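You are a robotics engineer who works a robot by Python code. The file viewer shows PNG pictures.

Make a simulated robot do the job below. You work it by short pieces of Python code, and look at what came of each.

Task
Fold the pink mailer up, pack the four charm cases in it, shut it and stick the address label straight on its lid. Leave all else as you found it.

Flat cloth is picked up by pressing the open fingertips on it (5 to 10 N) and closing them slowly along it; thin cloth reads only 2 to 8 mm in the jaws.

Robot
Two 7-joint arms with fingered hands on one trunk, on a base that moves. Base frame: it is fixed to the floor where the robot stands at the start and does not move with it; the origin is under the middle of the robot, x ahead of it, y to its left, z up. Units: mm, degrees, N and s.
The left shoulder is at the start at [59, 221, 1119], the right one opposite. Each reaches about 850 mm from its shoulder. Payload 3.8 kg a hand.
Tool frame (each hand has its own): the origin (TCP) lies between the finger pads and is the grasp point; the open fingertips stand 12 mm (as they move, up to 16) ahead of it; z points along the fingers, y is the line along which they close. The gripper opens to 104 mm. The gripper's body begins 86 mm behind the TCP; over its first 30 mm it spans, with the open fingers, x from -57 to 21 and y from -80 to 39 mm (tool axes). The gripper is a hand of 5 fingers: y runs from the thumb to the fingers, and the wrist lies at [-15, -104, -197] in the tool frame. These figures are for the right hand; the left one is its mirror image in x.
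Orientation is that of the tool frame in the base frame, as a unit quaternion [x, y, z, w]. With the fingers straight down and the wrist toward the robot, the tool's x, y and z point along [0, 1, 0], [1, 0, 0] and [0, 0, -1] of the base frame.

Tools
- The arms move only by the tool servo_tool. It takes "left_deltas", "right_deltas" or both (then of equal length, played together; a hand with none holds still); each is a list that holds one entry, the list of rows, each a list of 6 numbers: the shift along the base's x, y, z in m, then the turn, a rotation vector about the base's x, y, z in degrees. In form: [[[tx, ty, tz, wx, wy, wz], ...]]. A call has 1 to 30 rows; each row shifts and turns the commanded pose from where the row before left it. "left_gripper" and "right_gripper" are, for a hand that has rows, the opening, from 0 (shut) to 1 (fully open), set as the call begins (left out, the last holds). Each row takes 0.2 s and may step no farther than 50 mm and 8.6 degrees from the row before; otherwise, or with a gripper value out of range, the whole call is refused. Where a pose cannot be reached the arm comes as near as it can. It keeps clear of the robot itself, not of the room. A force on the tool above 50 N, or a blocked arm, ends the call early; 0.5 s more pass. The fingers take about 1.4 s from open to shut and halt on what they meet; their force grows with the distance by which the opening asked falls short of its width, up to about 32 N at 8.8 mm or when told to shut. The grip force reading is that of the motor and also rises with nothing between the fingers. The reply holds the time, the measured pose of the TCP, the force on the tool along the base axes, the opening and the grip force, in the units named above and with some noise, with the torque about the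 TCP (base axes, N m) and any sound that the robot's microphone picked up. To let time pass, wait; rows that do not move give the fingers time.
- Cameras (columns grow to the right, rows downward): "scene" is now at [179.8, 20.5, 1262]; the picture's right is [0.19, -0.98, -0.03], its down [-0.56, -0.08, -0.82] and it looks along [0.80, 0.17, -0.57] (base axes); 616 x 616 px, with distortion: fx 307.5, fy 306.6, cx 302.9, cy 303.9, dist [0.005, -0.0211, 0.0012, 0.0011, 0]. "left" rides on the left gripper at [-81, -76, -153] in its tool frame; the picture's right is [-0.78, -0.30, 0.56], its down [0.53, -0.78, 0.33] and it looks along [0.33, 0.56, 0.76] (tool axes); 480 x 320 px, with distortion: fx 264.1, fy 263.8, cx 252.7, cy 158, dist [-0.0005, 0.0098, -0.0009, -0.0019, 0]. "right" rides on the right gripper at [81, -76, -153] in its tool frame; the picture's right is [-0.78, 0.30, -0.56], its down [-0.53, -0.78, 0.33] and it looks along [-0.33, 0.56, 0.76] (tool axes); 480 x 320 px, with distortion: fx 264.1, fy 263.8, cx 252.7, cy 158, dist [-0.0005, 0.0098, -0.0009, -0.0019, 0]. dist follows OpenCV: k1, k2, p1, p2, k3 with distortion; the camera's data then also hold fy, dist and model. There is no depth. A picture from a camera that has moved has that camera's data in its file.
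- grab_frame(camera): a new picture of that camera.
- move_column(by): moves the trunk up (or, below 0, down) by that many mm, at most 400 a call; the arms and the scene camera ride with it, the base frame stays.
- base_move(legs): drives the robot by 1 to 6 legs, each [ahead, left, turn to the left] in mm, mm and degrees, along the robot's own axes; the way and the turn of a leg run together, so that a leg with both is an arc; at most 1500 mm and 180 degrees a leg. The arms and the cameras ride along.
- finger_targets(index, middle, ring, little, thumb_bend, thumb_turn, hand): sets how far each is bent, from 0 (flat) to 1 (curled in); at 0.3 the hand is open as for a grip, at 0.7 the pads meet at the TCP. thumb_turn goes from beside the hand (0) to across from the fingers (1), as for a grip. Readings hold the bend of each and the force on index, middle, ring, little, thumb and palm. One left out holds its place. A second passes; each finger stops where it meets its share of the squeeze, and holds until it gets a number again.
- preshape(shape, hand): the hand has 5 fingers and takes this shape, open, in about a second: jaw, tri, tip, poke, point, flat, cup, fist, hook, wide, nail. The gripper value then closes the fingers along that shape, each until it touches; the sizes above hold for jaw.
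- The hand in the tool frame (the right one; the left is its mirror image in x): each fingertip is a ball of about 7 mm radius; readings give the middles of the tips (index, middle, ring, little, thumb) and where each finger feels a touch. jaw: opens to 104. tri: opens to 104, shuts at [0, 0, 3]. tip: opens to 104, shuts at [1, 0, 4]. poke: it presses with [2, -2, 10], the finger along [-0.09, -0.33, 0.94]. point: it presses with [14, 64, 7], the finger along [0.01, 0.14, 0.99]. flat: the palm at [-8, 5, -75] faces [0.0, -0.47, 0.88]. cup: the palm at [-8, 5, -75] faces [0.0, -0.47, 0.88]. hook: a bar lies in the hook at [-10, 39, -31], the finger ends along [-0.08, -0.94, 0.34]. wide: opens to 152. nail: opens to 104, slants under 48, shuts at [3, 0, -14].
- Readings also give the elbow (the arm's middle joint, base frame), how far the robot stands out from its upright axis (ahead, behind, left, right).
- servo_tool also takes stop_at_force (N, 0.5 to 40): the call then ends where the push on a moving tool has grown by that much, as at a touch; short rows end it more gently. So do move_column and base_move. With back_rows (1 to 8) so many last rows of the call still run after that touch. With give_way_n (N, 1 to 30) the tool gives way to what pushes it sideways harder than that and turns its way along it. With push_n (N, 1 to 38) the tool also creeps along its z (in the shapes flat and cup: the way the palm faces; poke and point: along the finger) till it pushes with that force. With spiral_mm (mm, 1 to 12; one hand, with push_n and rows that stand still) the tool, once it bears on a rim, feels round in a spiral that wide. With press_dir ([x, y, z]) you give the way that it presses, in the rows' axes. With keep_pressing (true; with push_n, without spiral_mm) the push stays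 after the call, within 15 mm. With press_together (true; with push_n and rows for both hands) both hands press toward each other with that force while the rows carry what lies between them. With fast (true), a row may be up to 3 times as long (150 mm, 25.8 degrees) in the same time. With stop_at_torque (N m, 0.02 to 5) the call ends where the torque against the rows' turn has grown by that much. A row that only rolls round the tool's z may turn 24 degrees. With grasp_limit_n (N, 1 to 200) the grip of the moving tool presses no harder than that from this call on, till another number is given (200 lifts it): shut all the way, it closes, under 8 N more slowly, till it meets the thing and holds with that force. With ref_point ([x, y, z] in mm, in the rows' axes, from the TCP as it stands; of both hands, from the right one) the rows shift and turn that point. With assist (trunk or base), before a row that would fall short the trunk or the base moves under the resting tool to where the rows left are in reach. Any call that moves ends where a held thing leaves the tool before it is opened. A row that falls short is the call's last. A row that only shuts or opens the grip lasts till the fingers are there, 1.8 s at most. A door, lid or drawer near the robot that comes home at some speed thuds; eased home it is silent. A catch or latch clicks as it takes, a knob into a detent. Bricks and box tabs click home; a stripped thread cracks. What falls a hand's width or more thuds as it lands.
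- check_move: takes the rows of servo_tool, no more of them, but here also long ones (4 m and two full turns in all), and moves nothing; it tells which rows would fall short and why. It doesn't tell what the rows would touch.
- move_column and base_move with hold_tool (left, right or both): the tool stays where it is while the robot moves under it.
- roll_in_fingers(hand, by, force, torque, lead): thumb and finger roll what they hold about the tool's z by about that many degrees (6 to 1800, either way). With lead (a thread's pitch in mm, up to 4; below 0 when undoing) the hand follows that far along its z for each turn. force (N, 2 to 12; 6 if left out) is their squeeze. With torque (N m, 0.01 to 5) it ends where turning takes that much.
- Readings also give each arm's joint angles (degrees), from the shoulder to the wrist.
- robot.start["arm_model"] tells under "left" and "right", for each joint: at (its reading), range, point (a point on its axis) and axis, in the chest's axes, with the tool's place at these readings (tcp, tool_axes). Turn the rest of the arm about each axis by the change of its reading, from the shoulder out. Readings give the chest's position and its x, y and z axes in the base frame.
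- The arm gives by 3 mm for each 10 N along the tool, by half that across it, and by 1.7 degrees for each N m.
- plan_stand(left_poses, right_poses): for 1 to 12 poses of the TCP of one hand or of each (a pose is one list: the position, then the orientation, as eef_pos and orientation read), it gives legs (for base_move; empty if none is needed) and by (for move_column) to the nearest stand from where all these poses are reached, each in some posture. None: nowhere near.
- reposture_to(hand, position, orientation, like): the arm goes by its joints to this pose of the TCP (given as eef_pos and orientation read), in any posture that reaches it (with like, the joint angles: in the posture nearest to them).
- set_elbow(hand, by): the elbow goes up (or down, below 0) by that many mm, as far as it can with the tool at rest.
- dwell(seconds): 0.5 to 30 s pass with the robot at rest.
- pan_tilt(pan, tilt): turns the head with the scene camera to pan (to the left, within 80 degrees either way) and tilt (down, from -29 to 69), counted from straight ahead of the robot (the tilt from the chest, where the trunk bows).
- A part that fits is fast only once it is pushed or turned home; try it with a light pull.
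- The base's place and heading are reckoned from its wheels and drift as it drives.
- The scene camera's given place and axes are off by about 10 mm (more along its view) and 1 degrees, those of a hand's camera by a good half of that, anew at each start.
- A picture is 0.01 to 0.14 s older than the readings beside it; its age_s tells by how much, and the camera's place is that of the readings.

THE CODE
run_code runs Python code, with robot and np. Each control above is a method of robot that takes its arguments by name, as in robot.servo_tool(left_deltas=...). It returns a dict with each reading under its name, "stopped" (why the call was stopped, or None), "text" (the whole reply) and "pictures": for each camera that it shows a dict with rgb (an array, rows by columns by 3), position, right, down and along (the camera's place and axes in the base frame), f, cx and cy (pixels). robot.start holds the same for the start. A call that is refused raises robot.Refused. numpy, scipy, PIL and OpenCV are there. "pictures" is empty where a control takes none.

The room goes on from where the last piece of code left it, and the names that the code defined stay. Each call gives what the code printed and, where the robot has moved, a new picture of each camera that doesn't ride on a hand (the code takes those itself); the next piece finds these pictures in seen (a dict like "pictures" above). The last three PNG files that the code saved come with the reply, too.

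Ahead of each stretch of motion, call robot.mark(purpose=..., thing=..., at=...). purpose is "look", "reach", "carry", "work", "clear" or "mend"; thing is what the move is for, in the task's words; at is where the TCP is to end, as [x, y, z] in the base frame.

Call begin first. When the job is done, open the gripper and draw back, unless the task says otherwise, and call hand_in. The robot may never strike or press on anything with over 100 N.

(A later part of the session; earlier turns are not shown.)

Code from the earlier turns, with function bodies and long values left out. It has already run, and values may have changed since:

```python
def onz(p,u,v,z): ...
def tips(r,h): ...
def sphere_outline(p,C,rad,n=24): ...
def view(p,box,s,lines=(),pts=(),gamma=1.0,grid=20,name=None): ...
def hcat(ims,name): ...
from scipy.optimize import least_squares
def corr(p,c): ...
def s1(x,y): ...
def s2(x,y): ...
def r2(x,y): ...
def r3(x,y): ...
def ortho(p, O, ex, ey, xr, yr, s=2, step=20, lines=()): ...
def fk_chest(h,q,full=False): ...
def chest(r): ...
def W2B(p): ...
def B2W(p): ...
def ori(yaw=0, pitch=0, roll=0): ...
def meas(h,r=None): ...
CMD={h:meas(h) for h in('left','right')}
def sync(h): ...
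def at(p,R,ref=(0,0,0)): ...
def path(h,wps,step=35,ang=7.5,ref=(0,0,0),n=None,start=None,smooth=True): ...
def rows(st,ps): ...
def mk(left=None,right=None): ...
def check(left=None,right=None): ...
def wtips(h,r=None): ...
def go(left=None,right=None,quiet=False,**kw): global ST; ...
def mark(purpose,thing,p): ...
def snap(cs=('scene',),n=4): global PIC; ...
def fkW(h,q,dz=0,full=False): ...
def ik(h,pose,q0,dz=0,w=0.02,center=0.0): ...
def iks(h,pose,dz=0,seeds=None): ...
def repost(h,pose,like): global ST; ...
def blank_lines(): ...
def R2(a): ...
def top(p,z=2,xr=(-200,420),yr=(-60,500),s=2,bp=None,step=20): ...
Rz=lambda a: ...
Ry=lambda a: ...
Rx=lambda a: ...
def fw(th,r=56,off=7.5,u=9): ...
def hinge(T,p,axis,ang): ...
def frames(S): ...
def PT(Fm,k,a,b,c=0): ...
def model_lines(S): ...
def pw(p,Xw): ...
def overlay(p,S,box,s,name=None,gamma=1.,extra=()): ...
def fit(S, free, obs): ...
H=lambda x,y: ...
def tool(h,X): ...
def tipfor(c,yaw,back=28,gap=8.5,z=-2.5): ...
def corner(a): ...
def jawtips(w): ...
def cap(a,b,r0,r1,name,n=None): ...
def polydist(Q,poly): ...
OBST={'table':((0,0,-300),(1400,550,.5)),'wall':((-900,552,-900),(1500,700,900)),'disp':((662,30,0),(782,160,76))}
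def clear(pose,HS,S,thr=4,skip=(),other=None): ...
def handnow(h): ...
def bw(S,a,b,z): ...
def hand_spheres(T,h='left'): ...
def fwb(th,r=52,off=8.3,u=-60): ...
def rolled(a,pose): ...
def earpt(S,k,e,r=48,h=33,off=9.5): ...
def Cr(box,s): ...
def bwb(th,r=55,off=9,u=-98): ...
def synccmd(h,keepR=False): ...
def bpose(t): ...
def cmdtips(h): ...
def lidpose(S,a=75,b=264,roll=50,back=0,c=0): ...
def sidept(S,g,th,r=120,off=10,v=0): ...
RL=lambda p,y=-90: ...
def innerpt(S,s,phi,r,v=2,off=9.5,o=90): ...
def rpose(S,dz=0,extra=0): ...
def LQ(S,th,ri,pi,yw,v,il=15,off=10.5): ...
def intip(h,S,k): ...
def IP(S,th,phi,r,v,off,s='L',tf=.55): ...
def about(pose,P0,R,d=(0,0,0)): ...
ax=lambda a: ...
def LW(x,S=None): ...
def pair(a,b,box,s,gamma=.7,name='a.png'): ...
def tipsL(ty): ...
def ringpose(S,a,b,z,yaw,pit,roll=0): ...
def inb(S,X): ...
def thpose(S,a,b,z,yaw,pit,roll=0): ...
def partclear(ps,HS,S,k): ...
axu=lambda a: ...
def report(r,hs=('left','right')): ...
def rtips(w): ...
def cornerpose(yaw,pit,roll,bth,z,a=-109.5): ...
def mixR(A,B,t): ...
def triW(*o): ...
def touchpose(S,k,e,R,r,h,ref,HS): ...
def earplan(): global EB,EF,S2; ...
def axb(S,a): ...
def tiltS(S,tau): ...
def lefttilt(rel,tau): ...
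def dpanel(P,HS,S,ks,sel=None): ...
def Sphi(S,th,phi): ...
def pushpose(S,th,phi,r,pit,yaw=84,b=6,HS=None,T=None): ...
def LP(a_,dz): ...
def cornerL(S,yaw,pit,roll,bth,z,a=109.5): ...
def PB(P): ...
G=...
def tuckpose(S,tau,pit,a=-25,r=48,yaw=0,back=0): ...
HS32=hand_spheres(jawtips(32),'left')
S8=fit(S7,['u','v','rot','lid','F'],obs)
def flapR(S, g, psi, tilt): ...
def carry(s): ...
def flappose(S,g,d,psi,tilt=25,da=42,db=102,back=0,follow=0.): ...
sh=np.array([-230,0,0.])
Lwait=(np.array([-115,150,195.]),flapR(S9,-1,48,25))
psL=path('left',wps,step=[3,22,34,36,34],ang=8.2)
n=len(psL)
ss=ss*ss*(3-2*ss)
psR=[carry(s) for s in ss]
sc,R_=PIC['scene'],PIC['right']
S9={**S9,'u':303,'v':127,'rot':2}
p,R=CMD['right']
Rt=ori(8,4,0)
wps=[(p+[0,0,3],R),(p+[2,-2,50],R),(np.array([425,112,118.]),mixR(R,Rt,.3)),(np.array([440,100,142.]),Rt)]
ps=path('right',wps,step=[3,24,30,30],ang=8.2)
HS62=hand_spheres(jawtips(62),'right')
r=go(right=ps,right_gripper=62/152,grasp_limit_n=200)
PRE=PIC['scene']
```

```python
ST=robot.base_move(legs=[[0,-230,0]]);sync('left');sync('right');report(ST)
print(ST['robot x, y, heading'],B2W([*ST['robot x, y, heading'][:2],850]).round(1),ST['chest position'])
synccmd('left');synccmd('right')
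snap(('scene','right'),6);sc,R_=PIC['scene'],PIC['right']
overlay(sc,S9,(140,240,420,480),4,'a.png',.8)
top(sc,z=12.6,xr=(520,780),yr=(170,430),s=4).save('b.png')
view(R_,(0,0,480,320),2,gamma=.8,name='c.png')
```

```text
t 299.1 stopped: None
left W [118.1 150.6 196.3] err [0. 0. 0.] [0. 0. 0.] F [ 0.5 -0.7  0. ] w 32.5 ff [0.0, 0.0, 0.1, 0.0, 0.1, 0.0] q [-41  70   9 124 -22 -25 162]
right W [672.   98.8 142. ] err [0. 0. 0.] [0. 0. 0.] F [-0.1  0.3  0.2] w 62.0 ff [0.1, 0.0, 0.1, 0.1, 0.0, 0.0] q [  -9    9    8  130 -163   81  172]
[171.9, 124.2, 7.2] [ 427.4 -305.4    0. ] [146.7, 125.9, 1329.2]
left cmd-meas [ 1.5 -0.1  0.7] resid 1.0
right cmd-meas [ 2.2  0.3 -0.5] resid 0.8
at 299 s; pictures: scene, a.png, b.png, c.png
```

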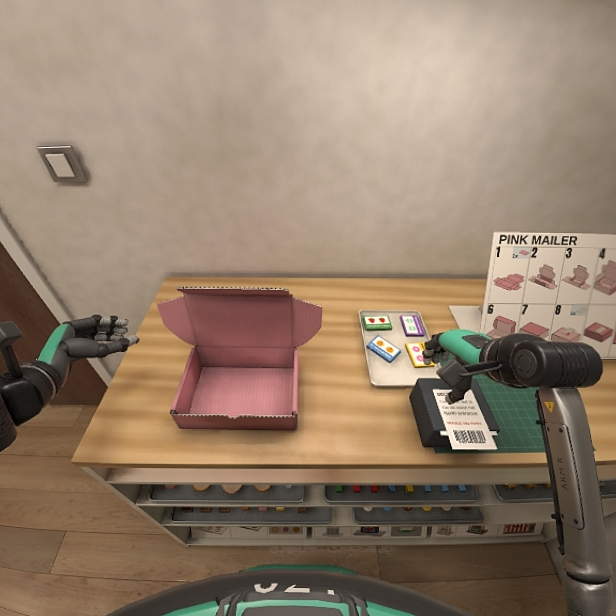

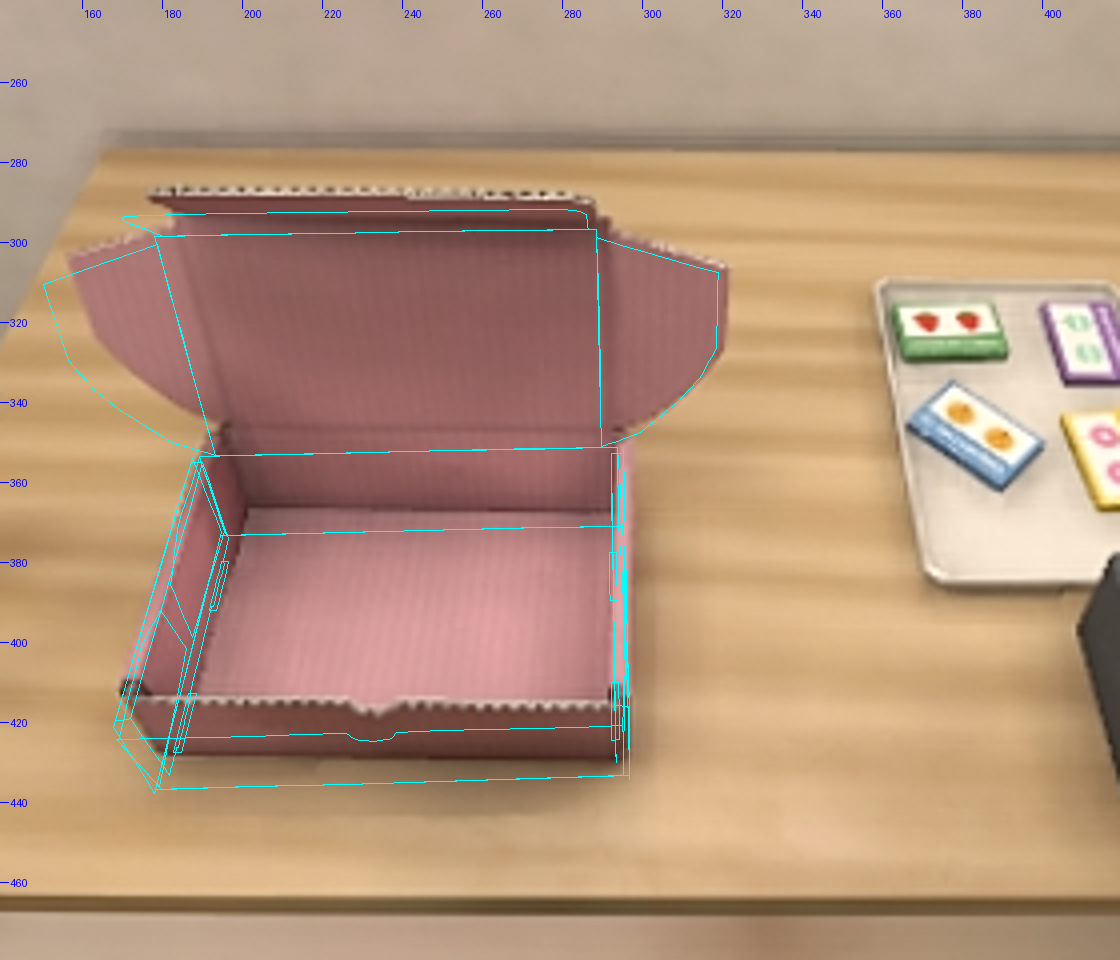

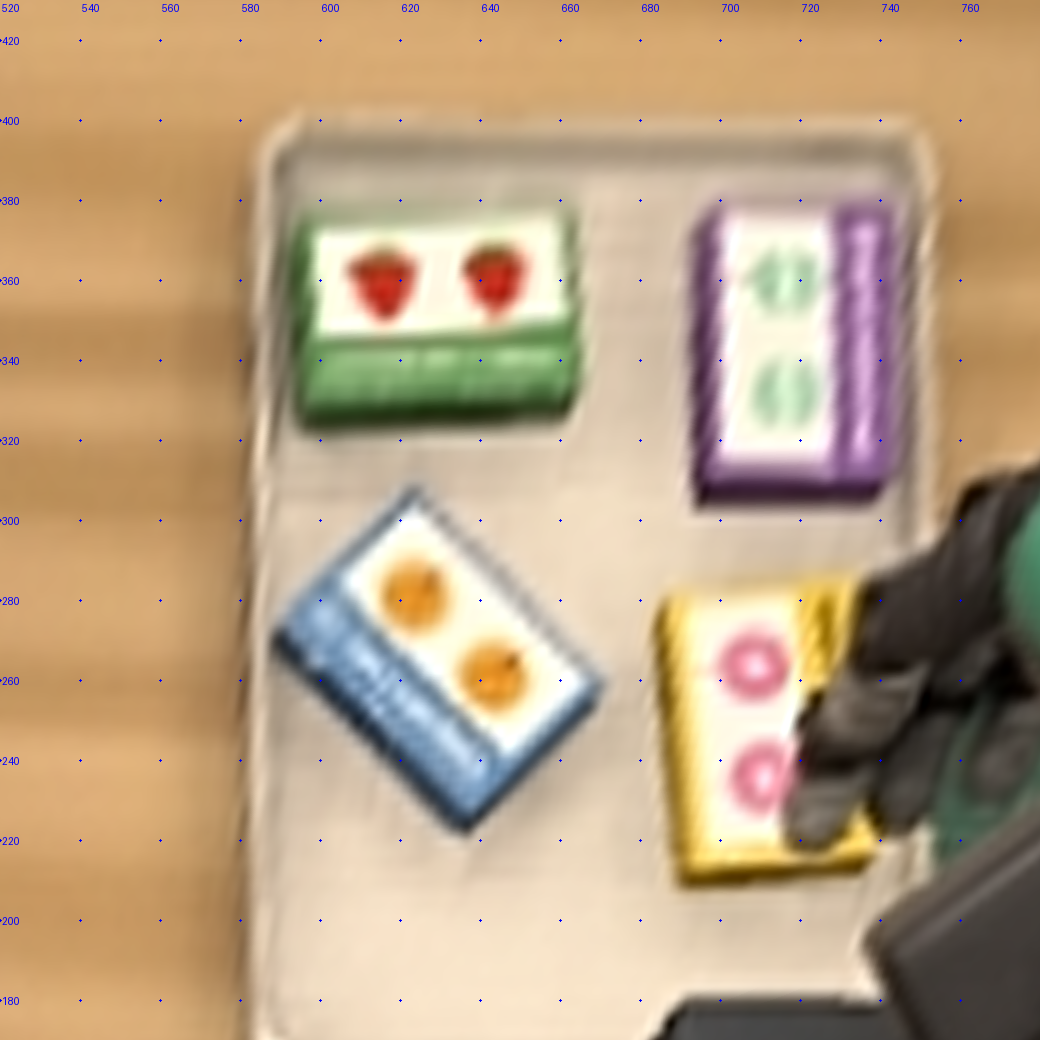

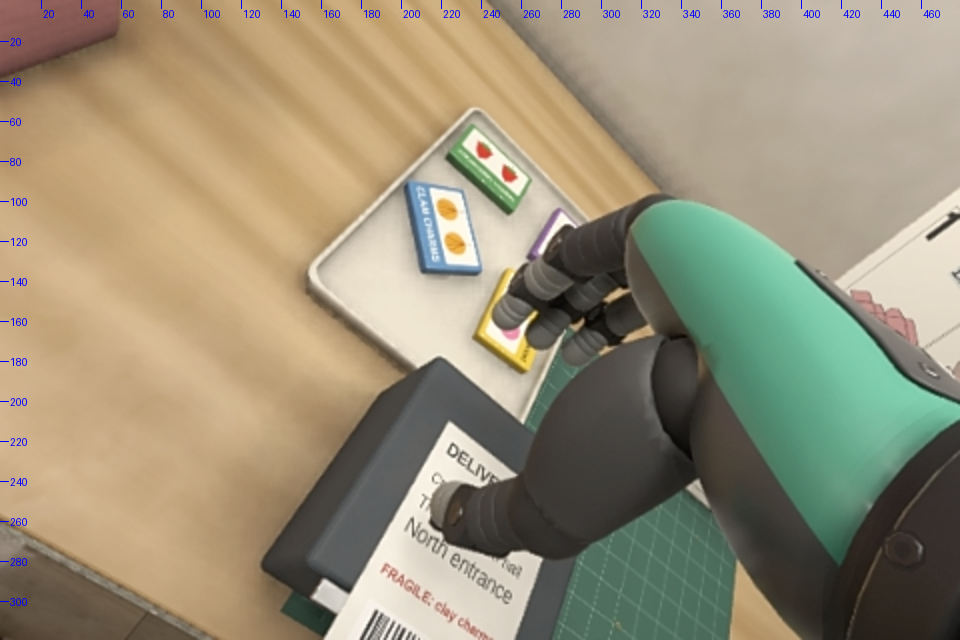

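```python
c=Cr((140,240),4)
obs=[(sc,'lid',-104,285,*c(173,226)),(sc,'lid',104,285,*c(609,217)),(sc,'dR',163,258,*c(729,268)),(sc,'dL',-163,258,*c(66,256)),(sc,'F',-112.5,-142.5,*c(129,698)),(sc,'F',112.5,-142.5,*c(625,705)),(sc,'floor',-115.5,-75,*c(160,755)),(sc,'floor',-108,73,*c(246,508)),(sc,'floor',115.5,-75,*c(625,759)),(sc,'tuck',-95,349,*c(152,194))]
S9=fit({**S9,'v':142,'rot':-1},['u','v','rot','lid','F','B','tuck'],obs)
view(R_,(185,45,305,195),8,gamma=.9,name='a.png')
view(sc,(352,302,442,392),12,gamma=.9,name='b.png')
```

```text
rms 1.01 {'u': 304.8, 'v': 141.6, 'rot': -0.1, 'lid': -20.9, 'F': 83.9, 'B': 97.7, 'tuck': 53.1}
at 299 s; pictures: a.png, b.png
```

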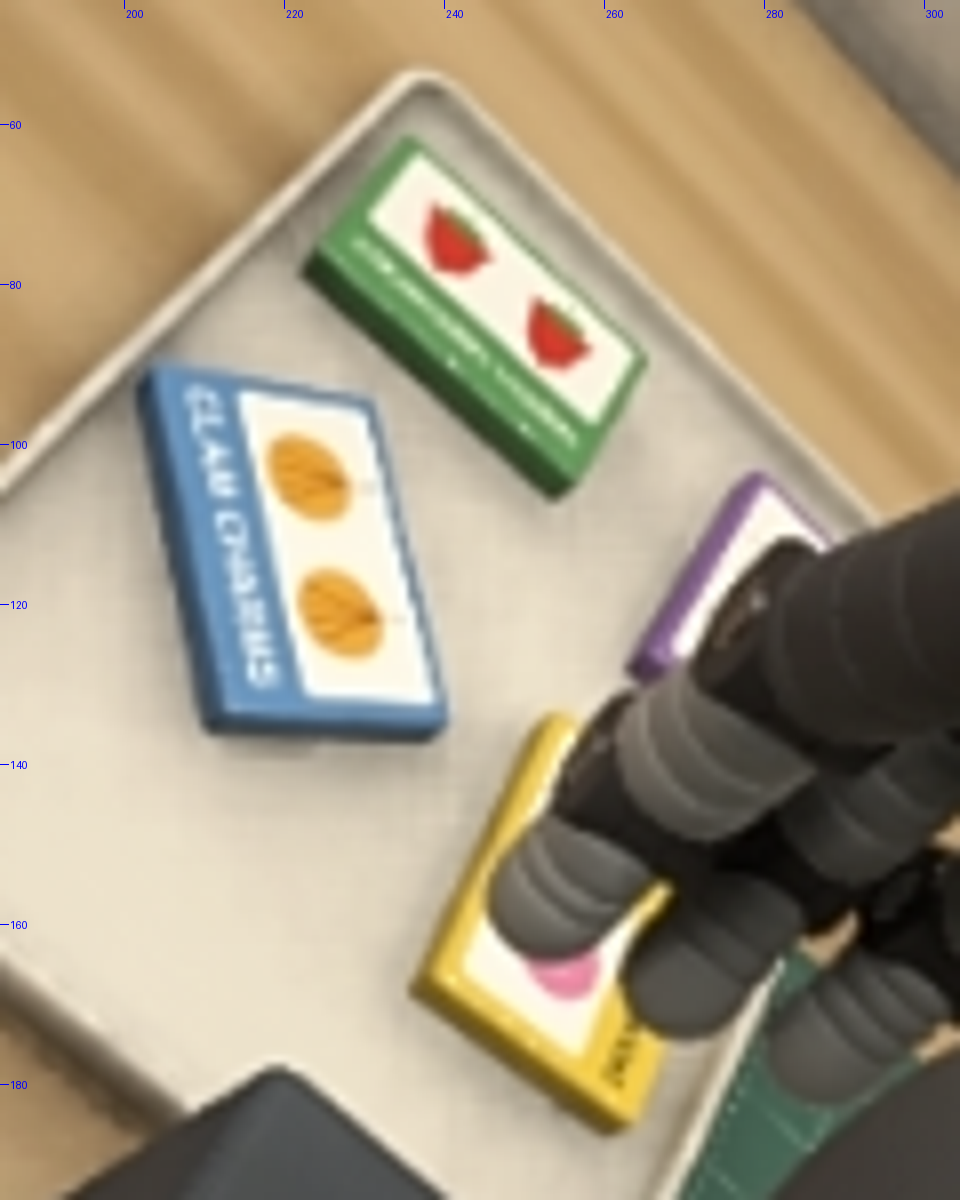

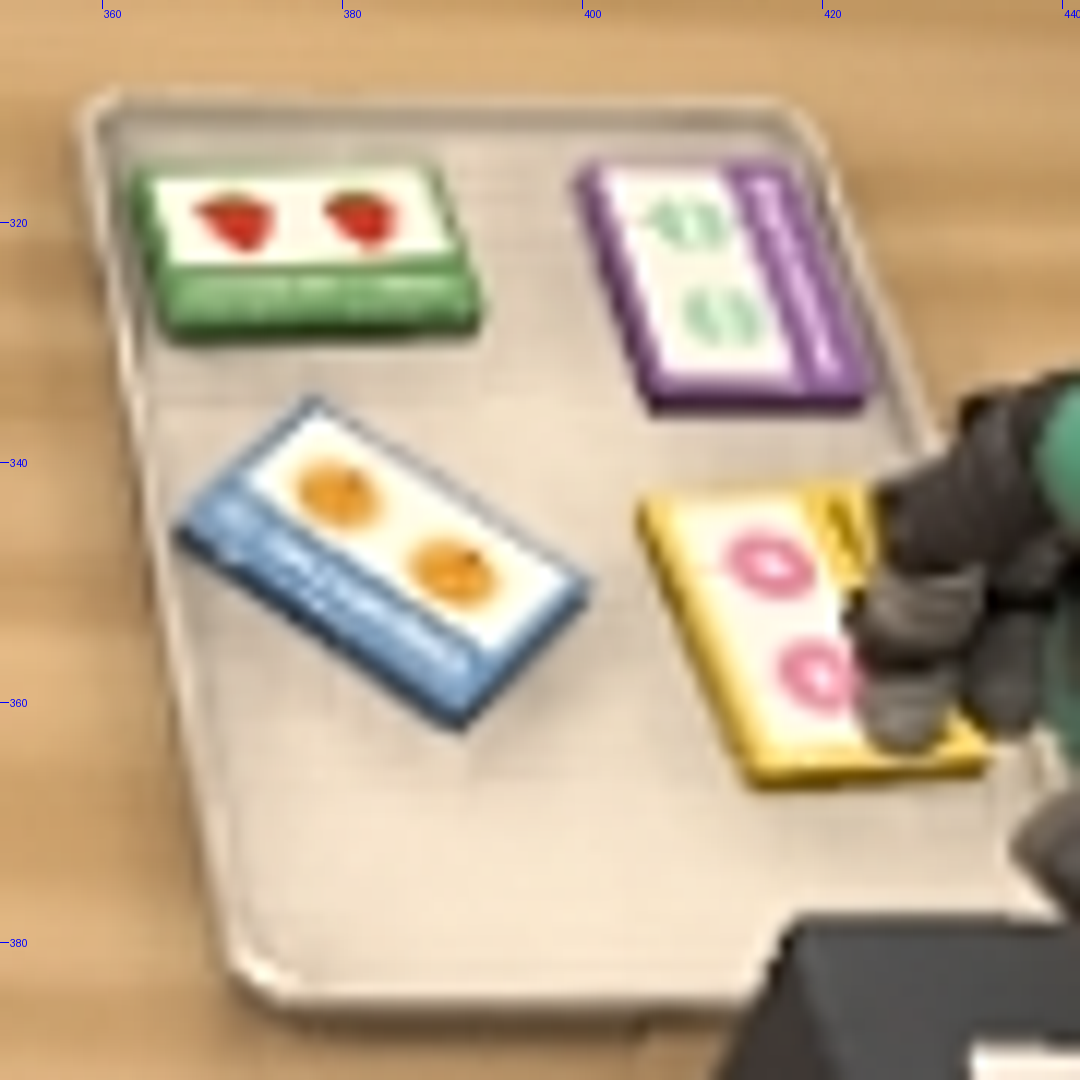

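```python
S9=fit({**S9,'B':86.5,'lid':-4},['u','v','rot','lid','F','tuck'],obs)
a=Cr((185,45),8);b=Cr((352,302),12)
for nm,x,y in[('g1',(455,243),(238,220)),('g2',(557,335),(362,216)),('b1',(308,477),(338,494)),('b2',(340,613),(453,572)),('b back',(374,396),(313,395)),('b right',(448,708),(592,578)),('b front top',(222,712),(457,708)),('b front bot',(207,733),(455,733)),('b left top',(154,360),(178,520)),
  ('g FR top',(575,468),(484,310)),('g FR bot',(555,500),(478,336)),('g FL top',(318,240),(172,318)),('g FL bot',(302,270),(168,345)),('g BL',(411,134),(140,165)),('g BR',(651,357),(437,160)),
  ('y FL top',(430,975),(762,768)),('y FL bot',(410,990),(750,788)),('y FR top',(636,1120),(986,755)),('y BL',(553,710),(652,492)),('p BL',(760,472),(588,158)),('p FL top',(643,660),(657,393)),('p FL bot',(627,668),(648,415)),('rim BL',(422,72),(100,100))]:
    print(nm,*triW((R_,*a(*x)),(sc,*b(*y))))
```

```text
rms 1.05 {'u': 305.3, 'v': 141.2, 'rot': -0.2, 'lid': -2.6, 'F': 84.2, 'tuck': 45.9}
g1 [613.8 354.1  18.2] [0.3, 0.3]
g2 [641.1 354.7  19.3] [0.2, 0.2]
b1 [621.  275.1  19.6] [0.4, 0.4]
b2 [639.9 253.8  21.6] [0.3, 0.3]
b back [620.6 301.6  20.3] [0.1, 0.1]
b right [662.5 243.3  33.3] [0.2, 0.2]
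b front top [634.6 222.2  18.8] [0.5, 0.5]
b front bot [635.3 221.2  12.8] [0.1, 0.1]
b left top [588.  269.9  18.9] [0.6, 0.6]
g FR top [658.5 319.3  27.2] [0.6, 0.6]
g FR bot [661.5 325.   12.9] [0.4, 0.4]
g FL top [594.3 323.2  19.9] [0.3, 0.3]
g FL bot [595.4 324.8  10. ] [0.1, 0.1]
g BL [593.6 368.5  19.7] [1.1, 1.1]
g BR [659.7 369.2  21.8] [0.7, 0.7]
y FL top [684.8 200.2  30.8] [0.5, 0.5]
y FL bot [686.7 204.1  19.1] [0.4, 0.4]
y FR top [724.8 199.3  37.7] [0.2, 0.2]
y BL [681.7 270.   25.4] [1.8, 1.8]
p BL [695.2 374.5  17.3] [1.1, 1.1]
p FL top [694.1 305.6  16.3] [1.0, 1.0]
p FL bot [691.8 300.9  15.3] [0.3, 0.3]
rim BL [587.  389.2  18.5] [2.1, 2.1]
at 299 s; pictures: none, as the robot has not moved
```

```python
def onW(p,uv,z): return B2W(onz(p,uv[0],uv[1],850+z))
def thick(p,t,b_,z=12.6):
    X=onW(p,t,z);s=least_squares(lambda h:pw(p,X-[0,0,h[0]])[0]-b_,[8]);return X.round(1),round(s.x[0],1)
for nm,t,bb in[('g FR',(575,468),(555,500)),('g FL',(318,240),(302,270)),('b front',(222,712),(207,733)),('y FL',(430,975),(410,990)),('y FR',(636,1120),(615,1137))]:
    print(nm,thick(R_,a(*t),np.array(a(*bb))))
for nm,x,y in[('g1',(455,243),(238,220)),('g2',(557,335),(362,216)),('b1',(308,477),(338,494)),('b2',(340,613),(453,572)),('b back',(374,396),(313,395)),('b right',(448,708),(592,578)),('b front top',(222,712),(457,708)),('b left top',(154,360),(178,520))]:
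    print(nm,onW(R_,a(*x),12.6).round(1),onW(sc,b(*y),12.6).round(1))
Hb=(np.array([628,266,60.]),ori(-45,0,0))
ps=path('right',[(np.array([650,190,120.]),ori(-20,2,0)),Hb],step=36)
check(right=ps)
for q0 in([10,20,-20,60,10,-50,0],[-9,9,8,130,-163,81,172]):
    for k,P in G.items():
        q,e=ik('right',P,q0,center=.6);print(k,q.round(),round(e,1))
```

```text
g FR (array([661. , 336.3,  12.6]), np.float64(9.6))
g FL (array([593.9, 331.5,  12.6]), np.float64(8.5))
b front (array([635.1, 226.7,  12.6]), np.float64(6.8))
y FL (array([690.1, 213.6,  12.6]), np.float64(6.8))
y FR (array([736.8, 219.3,  12.6]), np.float64(7.0))
g1 [613.8 361.   12.6] [615.8 359.8  12.6]
g2 [641.8 363.2  12.6] [643.7 361.4  12.6]
b1 [621.2 281.7  12.6] [623.6 281.4  12.6]
b2 [640.8 261.9  12.6] [643.3 261.2  12.6]
b back [621.  310.   12.6] [623.3 308.5  12.6]
b right [666.8 262.6  12.6] [671.2 259.9  12.6]
b front top [635.1 226.7  12.6] [637.1 227.5  12.6]
b left top [587.8 276.8  12.6] [589.4 274.2  12.6]
CHECK right hand would fall short: row 1, 2, 3, 4, 5, 6, 7, 8 (row 1: joint 5, 7 at its end (1 is at the shoulder); short by 20.0 mm and 6.0 degrees; another posture of the arm reaches the last pose; with assist the robot looks for a place from which the rows are in reach)
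right fingertips at the last pose, as now bent (base frame): [[798.0, -20.0, 906.0], [788.0, -34.0, 906.0], [778.0, -47.0, 910.0], [770.0, -60.0, 922.0], [733.0, 23.0, 907.0]]
blue [ 27.   1. -17.  66. -24. -74.  65.] 0.0
yellow [ 18.  22. -11.  78.  24. -54.   0.] 0.0
green [ 44.   7. -17.  40.  15. -44.   4.] 0.0
purple [ 42.  14. -13.  41.  21. -45.  -3.] 0.0
blue [  13.  -23.   33.   79. -164.   29.  162.] 116.5
yellow [  17.   10.    3.   78. -164.   58.  168.] 0.0
green [  45.    4.   -8.   36. -164.   44.  172.] 11.8
purple [  42.   10.   -4.   41. -164.   45.  172.] 1.6
at 299 s; pictures: scene
```

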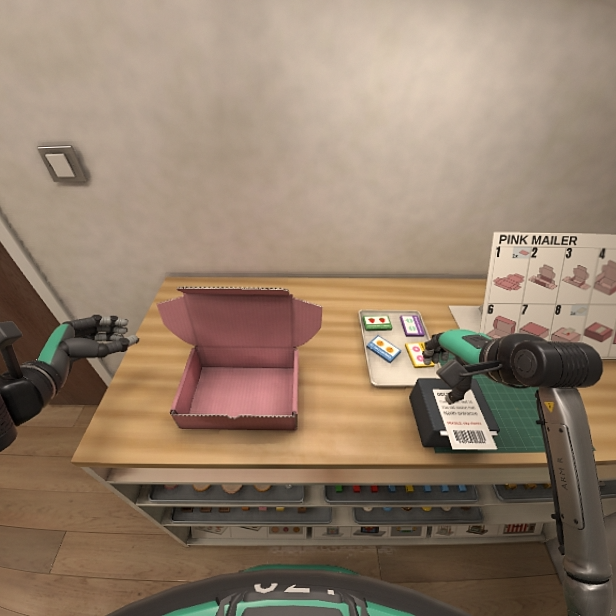

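```python
Hb=(np.array([629,262,95.]),ori(-45,1,0))
q0=np.array(ST['right_joint angles'])
OBST['sheet']=((800,270,0),(1200,480,330));OBST['disp']=((662,0,0),(782,160,76))
for seed in([27,1,-17,66,-24,-74,65],[20,20,-20,80,-40,-74,80],[10,-15,10,80,-60,-74,80]):
    q1,e=ik('right',Hb,seed,center=.3);print(q1.round(),e)
    for s in np.linspace(0,1,9):
        P=fkW('right',q0+(q1-q0)*s);X=P[0]+HS62[0]@P[1].T
        print('  ',P[0].round(),(X-HS62[1][:,None]).min(0).round(),(X+HS62[1][:,None]).max(0).round(),clear(P,HS62,S9,thr=25))
```

```text
[ 27.   3. -17.  81. -23. -86.  58.] 0.0031941181651094015
   [671.  98. 141.] [577. -57. 129.] [744. 161. 377.] {}
   [599. 172. 191.] [561. -29. 164.] [733. 224. 366.] {}
   [559. 226. 264.] [534.  -2. 225.] [719. 268. 357.] {}
   [563. 267. 331.] [530.  23. 261.] [703. 299. 403.] {}
   [603. 304. 360.] [521.  48. 255.] [685. 326. 426.] {}
   [652. 333. 334.] [519.  71. 251.] [716. 355. 397.] {}
   [680. 344. 260.] [520.  93. 224.] [742. 371. 355.] {}
   [670. 322. 168.] [511. 113. 142.] [732. 356. 334.] {}
   [629. 262.  95.] [486. 131.  84.] [694. 310. 334.] {}
[ 28.   6. -20.  81. -19. -87.  61.] 0.005860848751783446
   [671.  98. 141.] [577. -57. 129.] [744. 161. 377.] {}
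   [596. 172. 192.] [560. -29. 165.] [731. 224. 367.] {}
   [551. 224. 267.] [526.  -2. 227.] [716. 267. 358.] {}
   [553. 265. 334.] [527.  24. 263.] [699. 297. 406.] {}
   [591. 303. 363.] [516.  49. 257.] [681. 326. 429.] {}
   [639. 335. 336.] [514.  72. 253.] [705. 356. 398.] {}
   [667. 347. 262.] [515.  93. 226.] [731. 375. 359.] {}
   [662. 325. 169.] [507. 113. 143.] [725. 359. 335.] {}
   [629. 262.  95.] [486. 131.  84.] [694. 310. 334.] {}
[ 25. -15.   2.  81. -41. -78.  44.] 0.00830633696540232
   [671.  98. 141.] [577. -57. 129.] [744. 161. 377.] {}
   [618. 172. 186.] [569. -31. 159.] [741. 225. 364.] {}
   [594. 232. 253.] [560.  -6. 215.] [734. 273. 353.] {}
   [610. 275. 316.] [550.  19. 255.] [722. 304. 389.] {}
   [658. 305. 344.] [544.  44. 248.] [719. 326. 414.] {}
   [710. 323. 321.] [546.  68. 243.] [768. 344. 388.] {}
   [732. 326. 251.] [547.  91. 213.] [790. 352. 336.] {'sheet': ('littletip', 10.3)}
   [704. 307. 163.] [530. 113. 136.] [764. 340. 330.] {}
   [629. 262.  95.] [486. 131.  84.] [694. 310. 334.] {}
at 299 s; pictures: none, as the robot has not moved
```

```python
mark('reach','blue charm case',Hb[0])
repost('right',Hb,[28,6,-20,81,-19,-87,61])
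snap(('scene','right'),5);sc,R_=PIC['scene'],PIC['right']
view(R_,(100,20,400,320),4,gamma=.9,name='a.png')
print(ST['right_fingertips'],wtips('right').round(1))
```

```text
t 303.4 stopped: None
right W [629.6 262.1  95.1] err [0.6 0.1 0.1] [ 0.1 -0.1  0.1] F [0.1 0.1 0.8] w 62.0 ff [0.0, 0.0, 0.1, 0.0, 0.0, 0.1] q [ 30  11 -27  82 -13 -89  66]
[[6.2, 38.1, 4.3], [-11.2, 38.7, 3.6], [-28.3, 38.9, -0.3], [-42.7, 40.9, -11.9], [0.6, -39.5, 3.1]] [[652.2 293.5  91.5]
 [664.9 281.7  92.3]
 [677.1 269.7  96.2]
 [688.6 260.8 107.8]
 [601.4 234.6  91.2]]
at 303 s; pictures: scene, a.png
```

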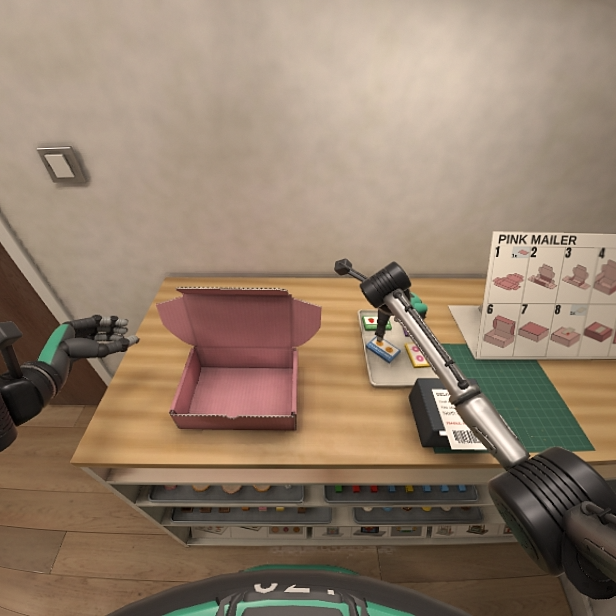

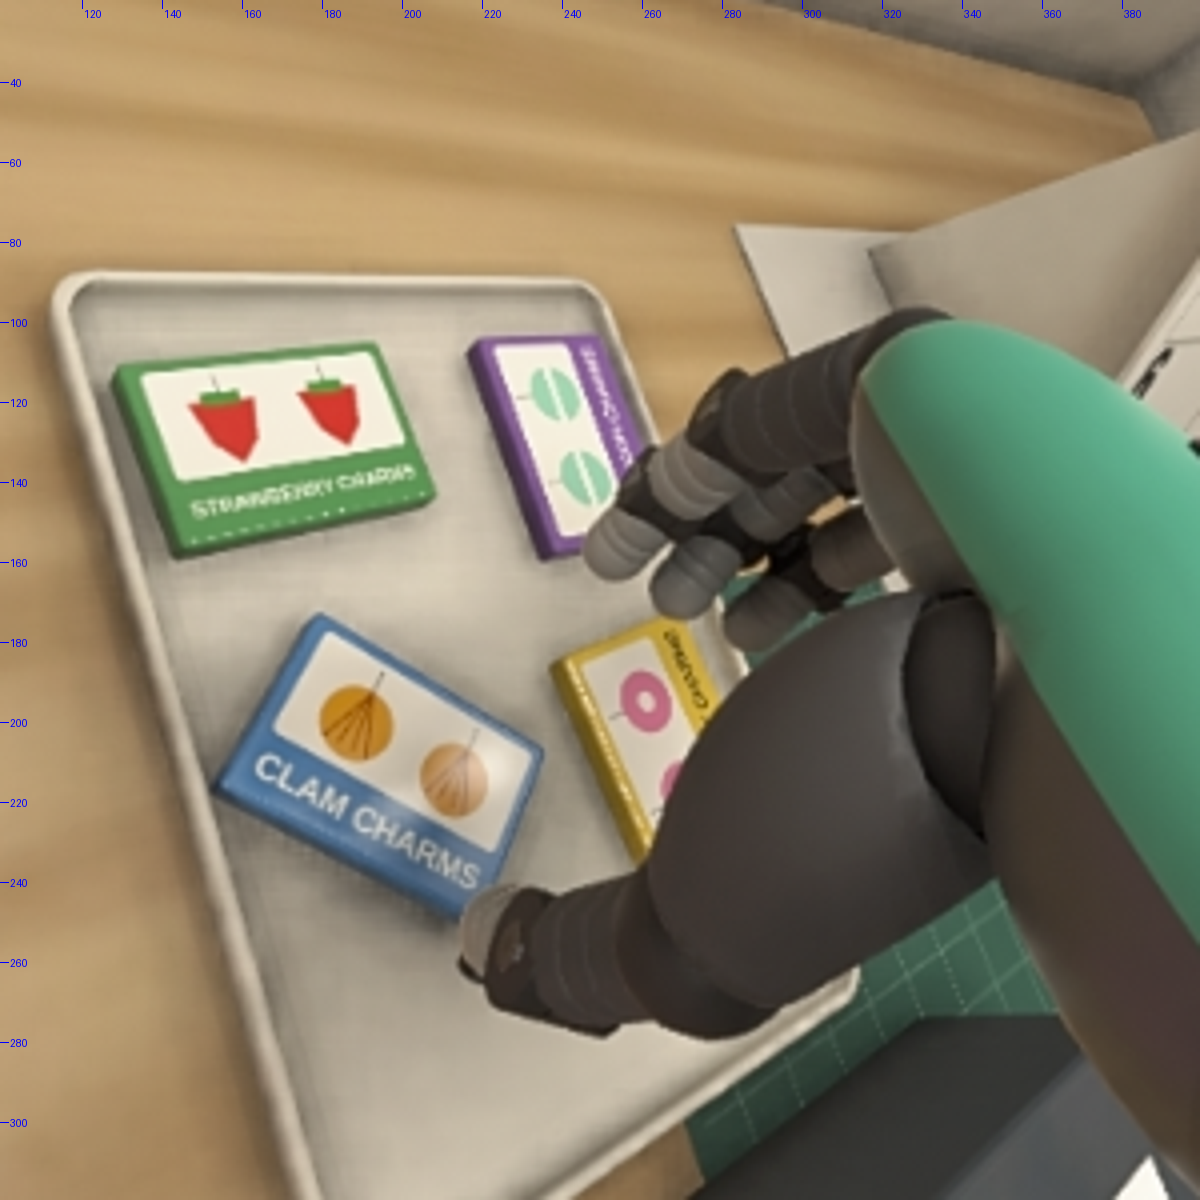

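```python
k=Cr((100,20),4)
RH=R_
pts={'g1':((224,422),(238,220)),'g2':((330,408),(362,216)),'b1':((356,722),(338,494)),'b2':((453,780),(453,572)),'p1':((555,395),(688,224)),'p2':((588,478),(724,317)),'y1':((645,701),(770,565))}
SC0=[p for p in [PRE]][0]
for nm,(x,y) in pts.items(): print(nm,*triW((RH,*k(*x)),(sc,*b(*y))))
print('rimBL',triW((RH,*k(70,280)),(sc,*b(100,100))),'rimBR',triW((RH,*k(595,285)),(sc,*b(800,105))))
for z in(10.5,12.6):
    print(z)
    for nm,cs in[('green',[(122,366),(378,341),(437,490),(183,545)]),('blue',[(324,612),(545,750),(462,918),(222,782)]),('purple',[(480,337),(600,335),(552,545)]),('yellow',[(563,658),(672,616),(650,850)])]:
        print(' ',nm,[onW(RH,k(*x),z)[:2].round(1).tolist() for x in cs])
for nm,t,bb in[('p BL',(480,337),(467,352)),('p FL',(552,545),(538,561)),('y BL',(563,658),(550,668)),('g FL',(183,545),(176,559))]: print(nm,thick(RH,k(*t),np.array(k(*bb)),11.5))
top(RH,z=11.5,xr=(560,770),yr=(200,410),s=5,step=10).save('a.png')
```

```text
g1 [619.  366.9   4.7] [0.6, 0.6]
g2 [647.5 367.9   5.6] [0.1, 0.1]
b1 [625.8 283.8   9.4] [0.3, 0.3]
b2 [645.3 263.1   9.9] [0.3, 0.3]
p1 [719.9 363.9   8.9] [0.9, 0.9]
p2 [720.4 335.5   9.2] [0.9, 0.9]
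y1 [711.3 266.    9.7] [0.3, 0.3]
rimBL (array([ 5.945e+02,  4.104e+02, -1.000e-01]), [0.7, 0.7]) rimBR (array([756.5, 404.6,   6.5]), [0.6, 0.6])
10.5
  green [[596.3, 380.5], [665.5, 384.7], [667.8, 338.7], [597.9, 334.2]]
  blue [[625.7, 311.7], [673.1, 262.4], [635.3, 231.7], [591.3, 279.2]]
  purple [[699.8, 384.8], [747.0, 384.0], [698.6, 317.1]]
  yellow [[688.7, 284.7], [732.7, 287.8], [694.6, 227.5]]
12.6
  green [[595.6, 379.4], [664.2, 383.6], [666.4, 338.0], [597.1, 333.5]]
  blue [[624.7, 311.3], [671.7, 262.4], [634.3, 231.9], [590.6, 279.0]]
  purple [[698.2, 383.7], [745.0, 382.8], [697.0, 316.6]]
  yellow [[687.2, 284.4], [730.8, 287.5], [693.0, 227.7]]
p BL (array([699.1, 384.3,  11.5]), np.float64(8.8))
p FL (array([697.8, 316.9,  11.5]), np.float64(9.6))
y BL (array([688. , 284.6,  11.5]), np.float64(7.7))
g FL (array([597.5, 333.9,  11.5]), np.float64(8.3))
at 303 s; pictures: a.png
```

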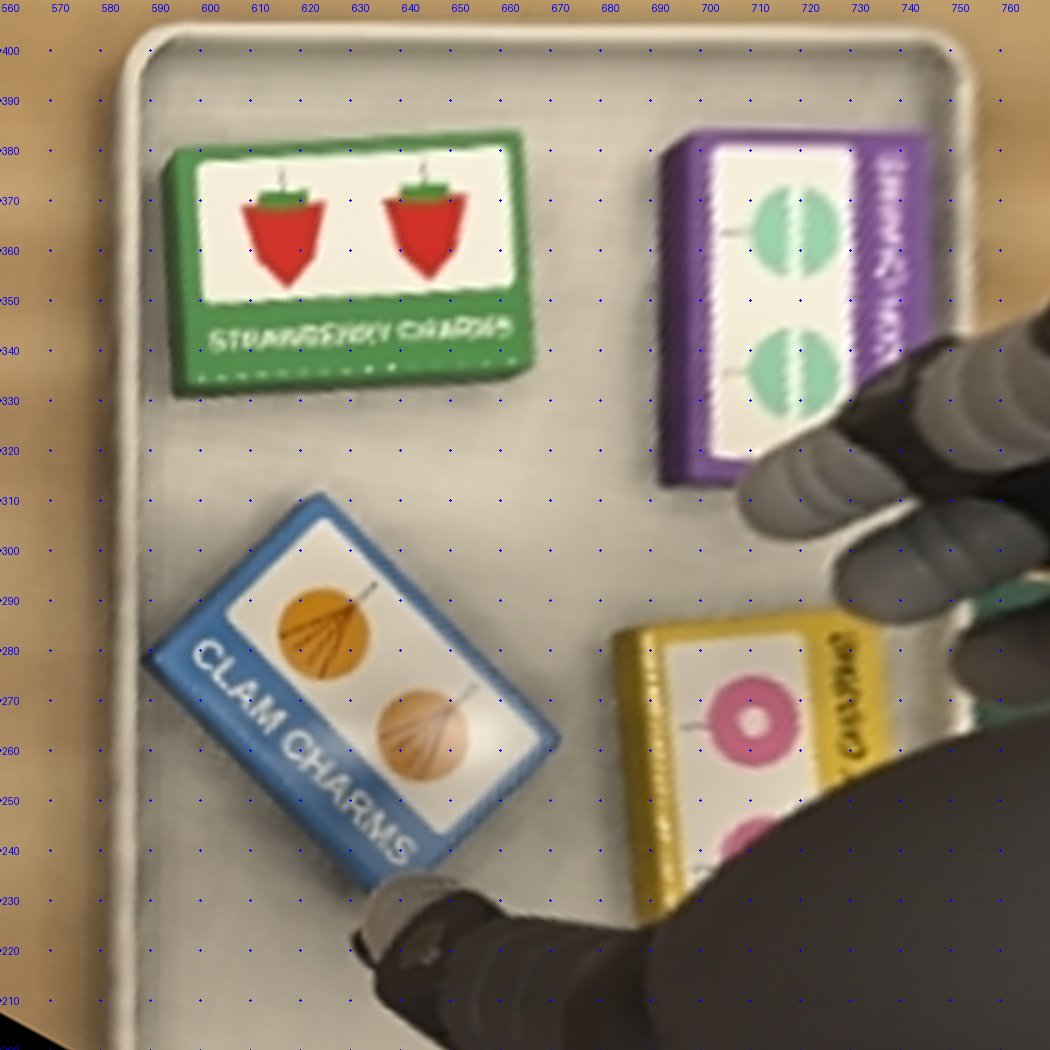

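```python
def grasp_pose(cx,cy,yaw,z,off=3,pit=1.0):
    R=ori(yaw,pit,0);return (np.array([cx,cy,z])+off*R[:,0],R)
g=grasp_pose(631.8,270.7,-46,25)
mark('reach','blue charm case',g[0]-[0,0,11])
r=go(right=path('right',[(g[0]+[0,0,20],g[1]),g],step=[26,12]),quiet=True)
r=go(right=path('right',[(g[0]-[0,0,16],g[1])],step=2.7),stop_at_force=2.5)
print(wtips('right').round(1))
snap(('right',),3);view(PIC['right'],(150,90,330,300),5,gamma=.9,name='a.png')
```

```text
NEW {'stopped in row 5 (right hand)': "the force on the tool changed by as much as was asked; the commanded pose now lies on the row's line, as far along as the tool got"}
t 305.9 stopped: stopped in row 5 (right hand): the force on the tool changed by as much as was asked; the commanded pose now lies on the row's line, as far along as the tool got
  > right_touch: [-, -, -, -, [3.7, -43.7, 11.0]]
  > right joints allow a turn about the tool's z of: [40.0, -120.0]
  > stopped in row 5 (right hand): the force on the tool changed by as much as was asked; the commanded pose now lies on the row's line, as far along as the tool got
right W [629.  273.1  17.3] err [-0.7  0.2  8.3] [0.1 0.2 0.3] F [ 0.2 -0.1  1.4] w 62.0 ff [0.0, 0.0, 0.0, 0.0, 0.8, 0.0] q [ 33  12 -35  66  -9 -77  76]
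[[652.  304.2  13.6]
 [664.6 292.1  14.2]
 [676.6 280.   18.1]
 [688.  270.9  29.7]
 [600.4 246.   13.6]]
at 306 s; pictures: scene, a.png
```

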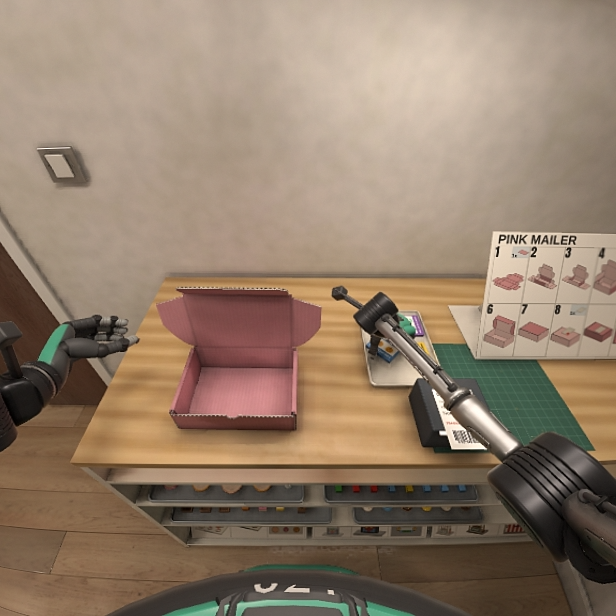

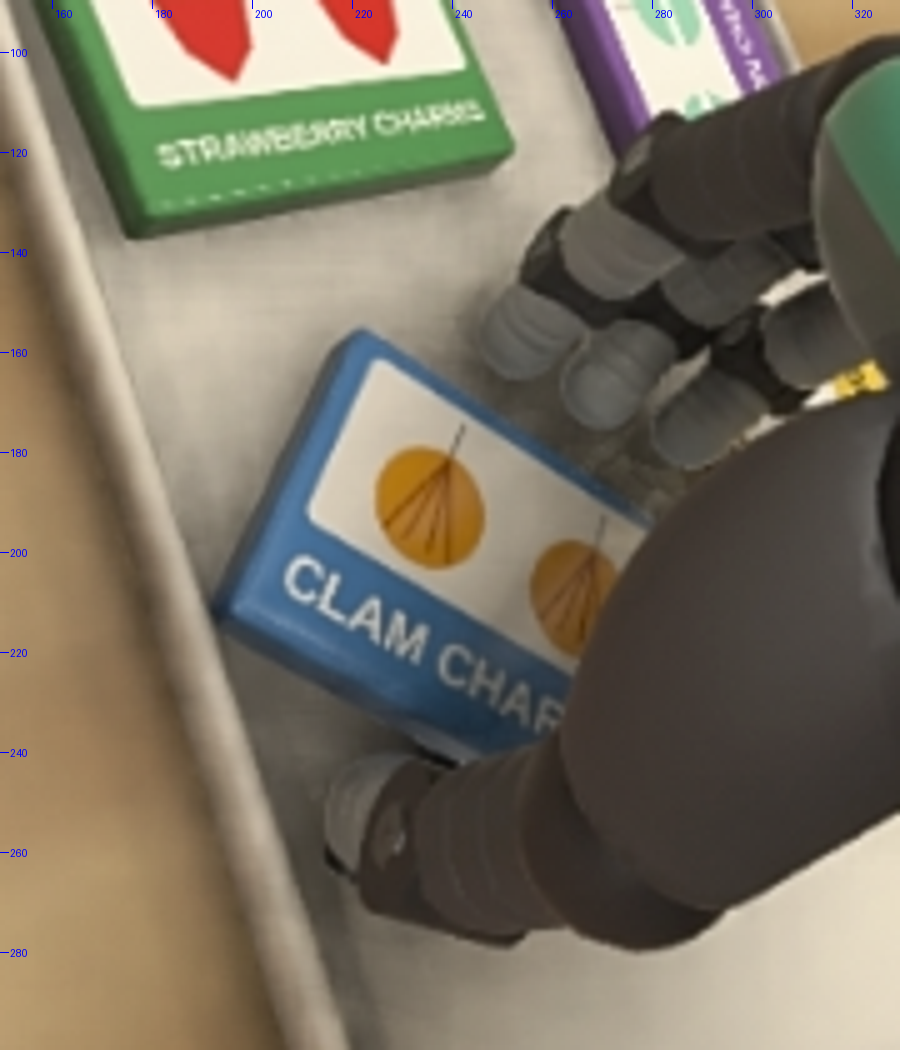

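```python
synccmd('right');p,R=CMD['right'];R=g[1]
p1=p+[0,0,-1.5]
r=go(right=[(p1,R)]*2,right_gripper=0.0,grasp_limit_n=10)
print(r['right_fingertips'],r['right_grasp_force'])
if min(r['right_finger forces'][4],max(r['right_finger forces'][:2]))<2:
    ST=robot.dwell(seconds=.6);report(ST,['right']);print(ST['right_fingertips'],ST['right_grasp_force'])
snap(('right',),3);view(PIC['right'],(150,90,330,300),5,gamma=.9,name='a.png')
```

```text
right cmd-meas [ 0.9 -0.4 -0.8] resid 0.7
t 306.8 stopped: None
  > right_touch: [[5.2, 21.9, 4.3], [-11.1, 22.0, 3.8], -, -, [2.0, -41.9, 11.2]]
  > right joints allow a turn about the tool's z of: [40.0, -120.0]
right W [628.2 272.8  16. ] err [-1.7  0.2  1. ] [-0.3  0.1 -0.2] F [ 0.2 -2.2  5. ] w 49.2 ff [0.4, 0.4, 0.1, 0.1, 5.0, 0.0] q [ 34  11 -36  65 -10 -77  76]
[[6.0, 28.4, 4.7], [-10.2, 27.8, 4.3], [-28.4, 27.6, -0.5], [-43.1, 32.9, -11.5], [-2.4, -38.4, 3.5]] 0.1
t 307.4 stopped: None
  > left_mean force: [-0.11, -0.1, 0.06]
  > right_mean force: [-1.22, -0.15, 5.17]
  > right_touch: [[6.1, 18.9, 3.6], [-11.3, 18.7, 3.0], [-26.8, 17.3, 0.6], -, [0.9, -34.0, 6.6]]
right W [628.5 272.5  16.1] err [-1.5 -0.2  1.1] [-0.3  0.1 -0.2] F [-0.8 -1.3  4.6] w 43.5 ff [3.7, 0.7, 1.1, 0.1, 9.1, 0.0] q [ 33  12 -36  65 -10 -78  76]
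[[5.6, 23.4, 4.5], [-10.6, 24.4, 3.0], [-28.2, 23.2, -0.5], [-43.9, 23.1, -11.9], [-1.2, -35.0, 2.5]] 10.1
at 307 s; pictures: scene, a.png
```

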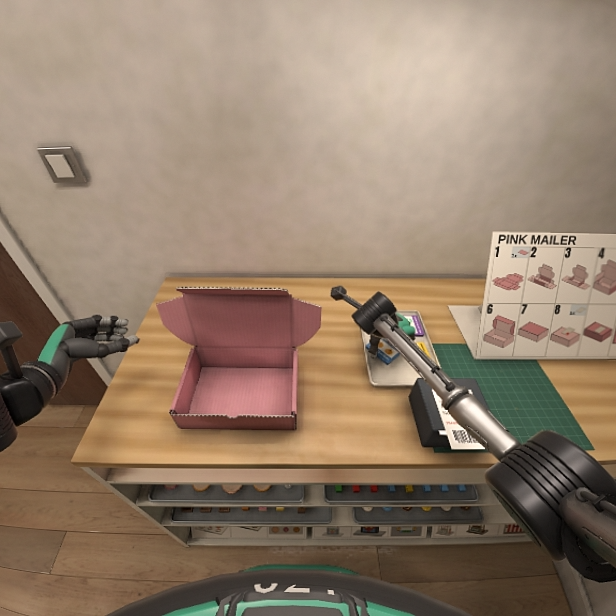

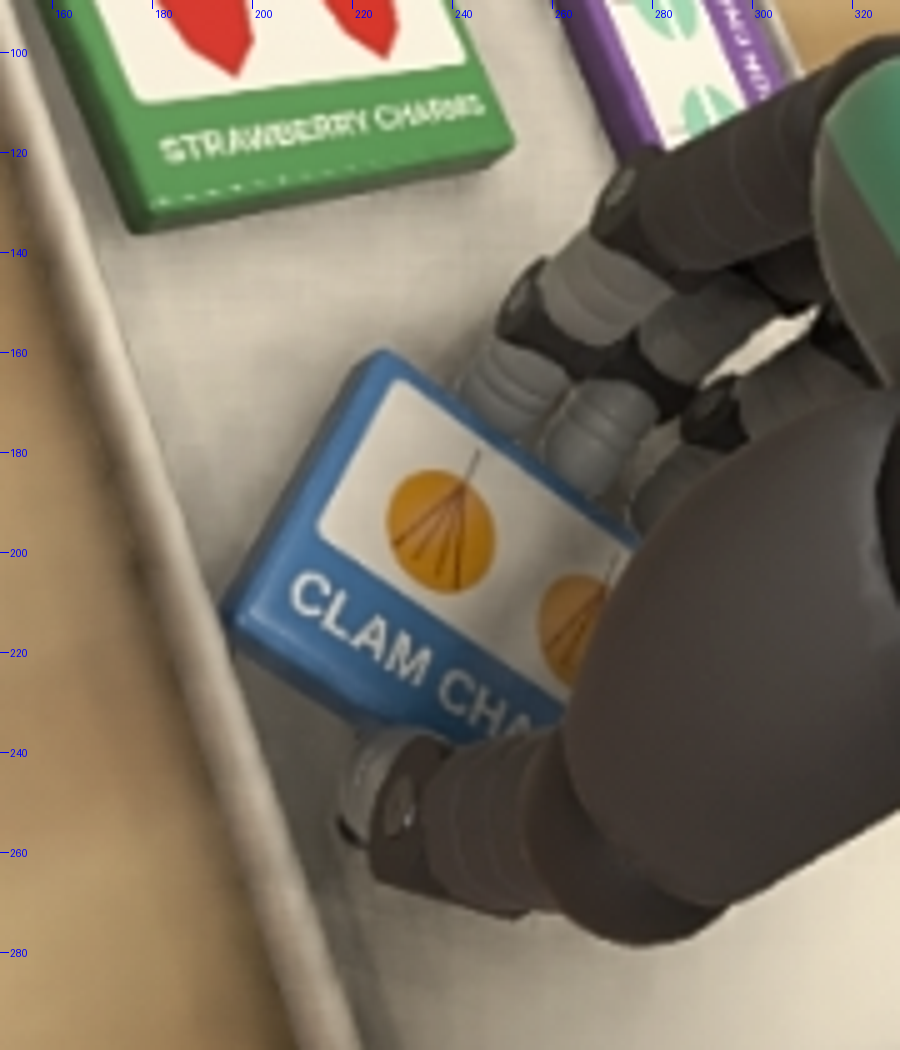

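```python
def with_case(HS,cy,lx,ly):
    P,r,n=HS;C=np.array([[x-3,cy+y,7.] for x in np.linspace(-lx/2+4,lx/2-4,5) for y in np.linspace(-ly/2+4,ly/2-4,4)])
    return np.r_[P,C],np.r_[r,[4.5]*len(C)],np.r_[n,['case']*len(C)]
def place_pose(S,a,b,z,cy,yaw=0,pit=1.0):
    R=ori(S['rot']+yaw,pit,0);return (bw(S,a,b,z)-R@np.array([-3,cy,0]),R)
HSb=with_case(handnow('right'),-5.5,68.5,46.5)
def carry_path(Pd,via_v=165,zc=122):
    p,R=CMD['right']
    return path('right',[(p+[0,0,16],R),(p+[-4,-6,52],R),(np.array([(p[0]+Pd[0][0])/2+50,via_v+(p[1]-270)*.35+22,zc-6]),mixR(R,Pd[1],.55)),(np.array([Pd[0][0]+62,Pd[0][1]+2,zc]),mixR(R,Pd[1],.95)),(Pd[0]+[6,0,70],Pd[1]),(Pd[0]+[0,0,28],Pd[1]),Pd],step=[9,22,42,42,34,24,14])
Pd=place_pose(S9,34,-1,24,-5.5)
ps=carry_path(Pd)
for x in ps: print(x[0].round(),clear(x,HSb,S9,thr=14))
check(right=ps)
for w in(68,78):
  for b_ in(-6,-3,0):
    print(w,b_,clear(place_pose(S9,-46,b_,15,0),hand_spheres(jawtips(w),'right'),S9,thr=12,skip=('floor','table'),other=(meas('left'),handnow('left'))))
```

```text
[630. 273.  22.] {'table': ('case', 9.2)}
[630. 273.  34.] {}
[628. 269.  56.] {}
[621. 261.  76.] {}
[598. 237.  94.] {}
[564. 208. 109.] {}
[530. 186. 116.] {}
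[492. 171. 119.] {}
[449. 157. 121.] {'dR': ('middle', 13.7)}
[409. 149. 122.] {}
[373. 146. 116.] {}
[344. 146.  97.] {}
[338. 146.  75.] {}
[336. 146.  52.] {}
[336. 146.  36.] {}
[336. 146.  24.] {'floor': ('case', 9.8), 'B': ('middle', 13.8), 'table': ('case', 11.7)}
CHECK every row is in reach
right fingertips at the last pose, as now bent (base frame): [[631.0, 282.0, 870.0], [634.0, 265.0, 871.0], [634.0, 248.0, 874.0], [635.0, 233.0, 886.0], [573.0, 268.0, 870.0]]
68 -6 {'F': ('thumb', 12.0)}
68 -3 {}
68 0 {'B': ('middle', 9.9)}
78 -6 {'F': ('thumb', 8.5)}
78 -3 {'F': ('thumb', 11.5), 'B': ('middle', 11.1)}
78 0 {'B': ('middle', 8.1)}
at 307 s; pictures: scene
```

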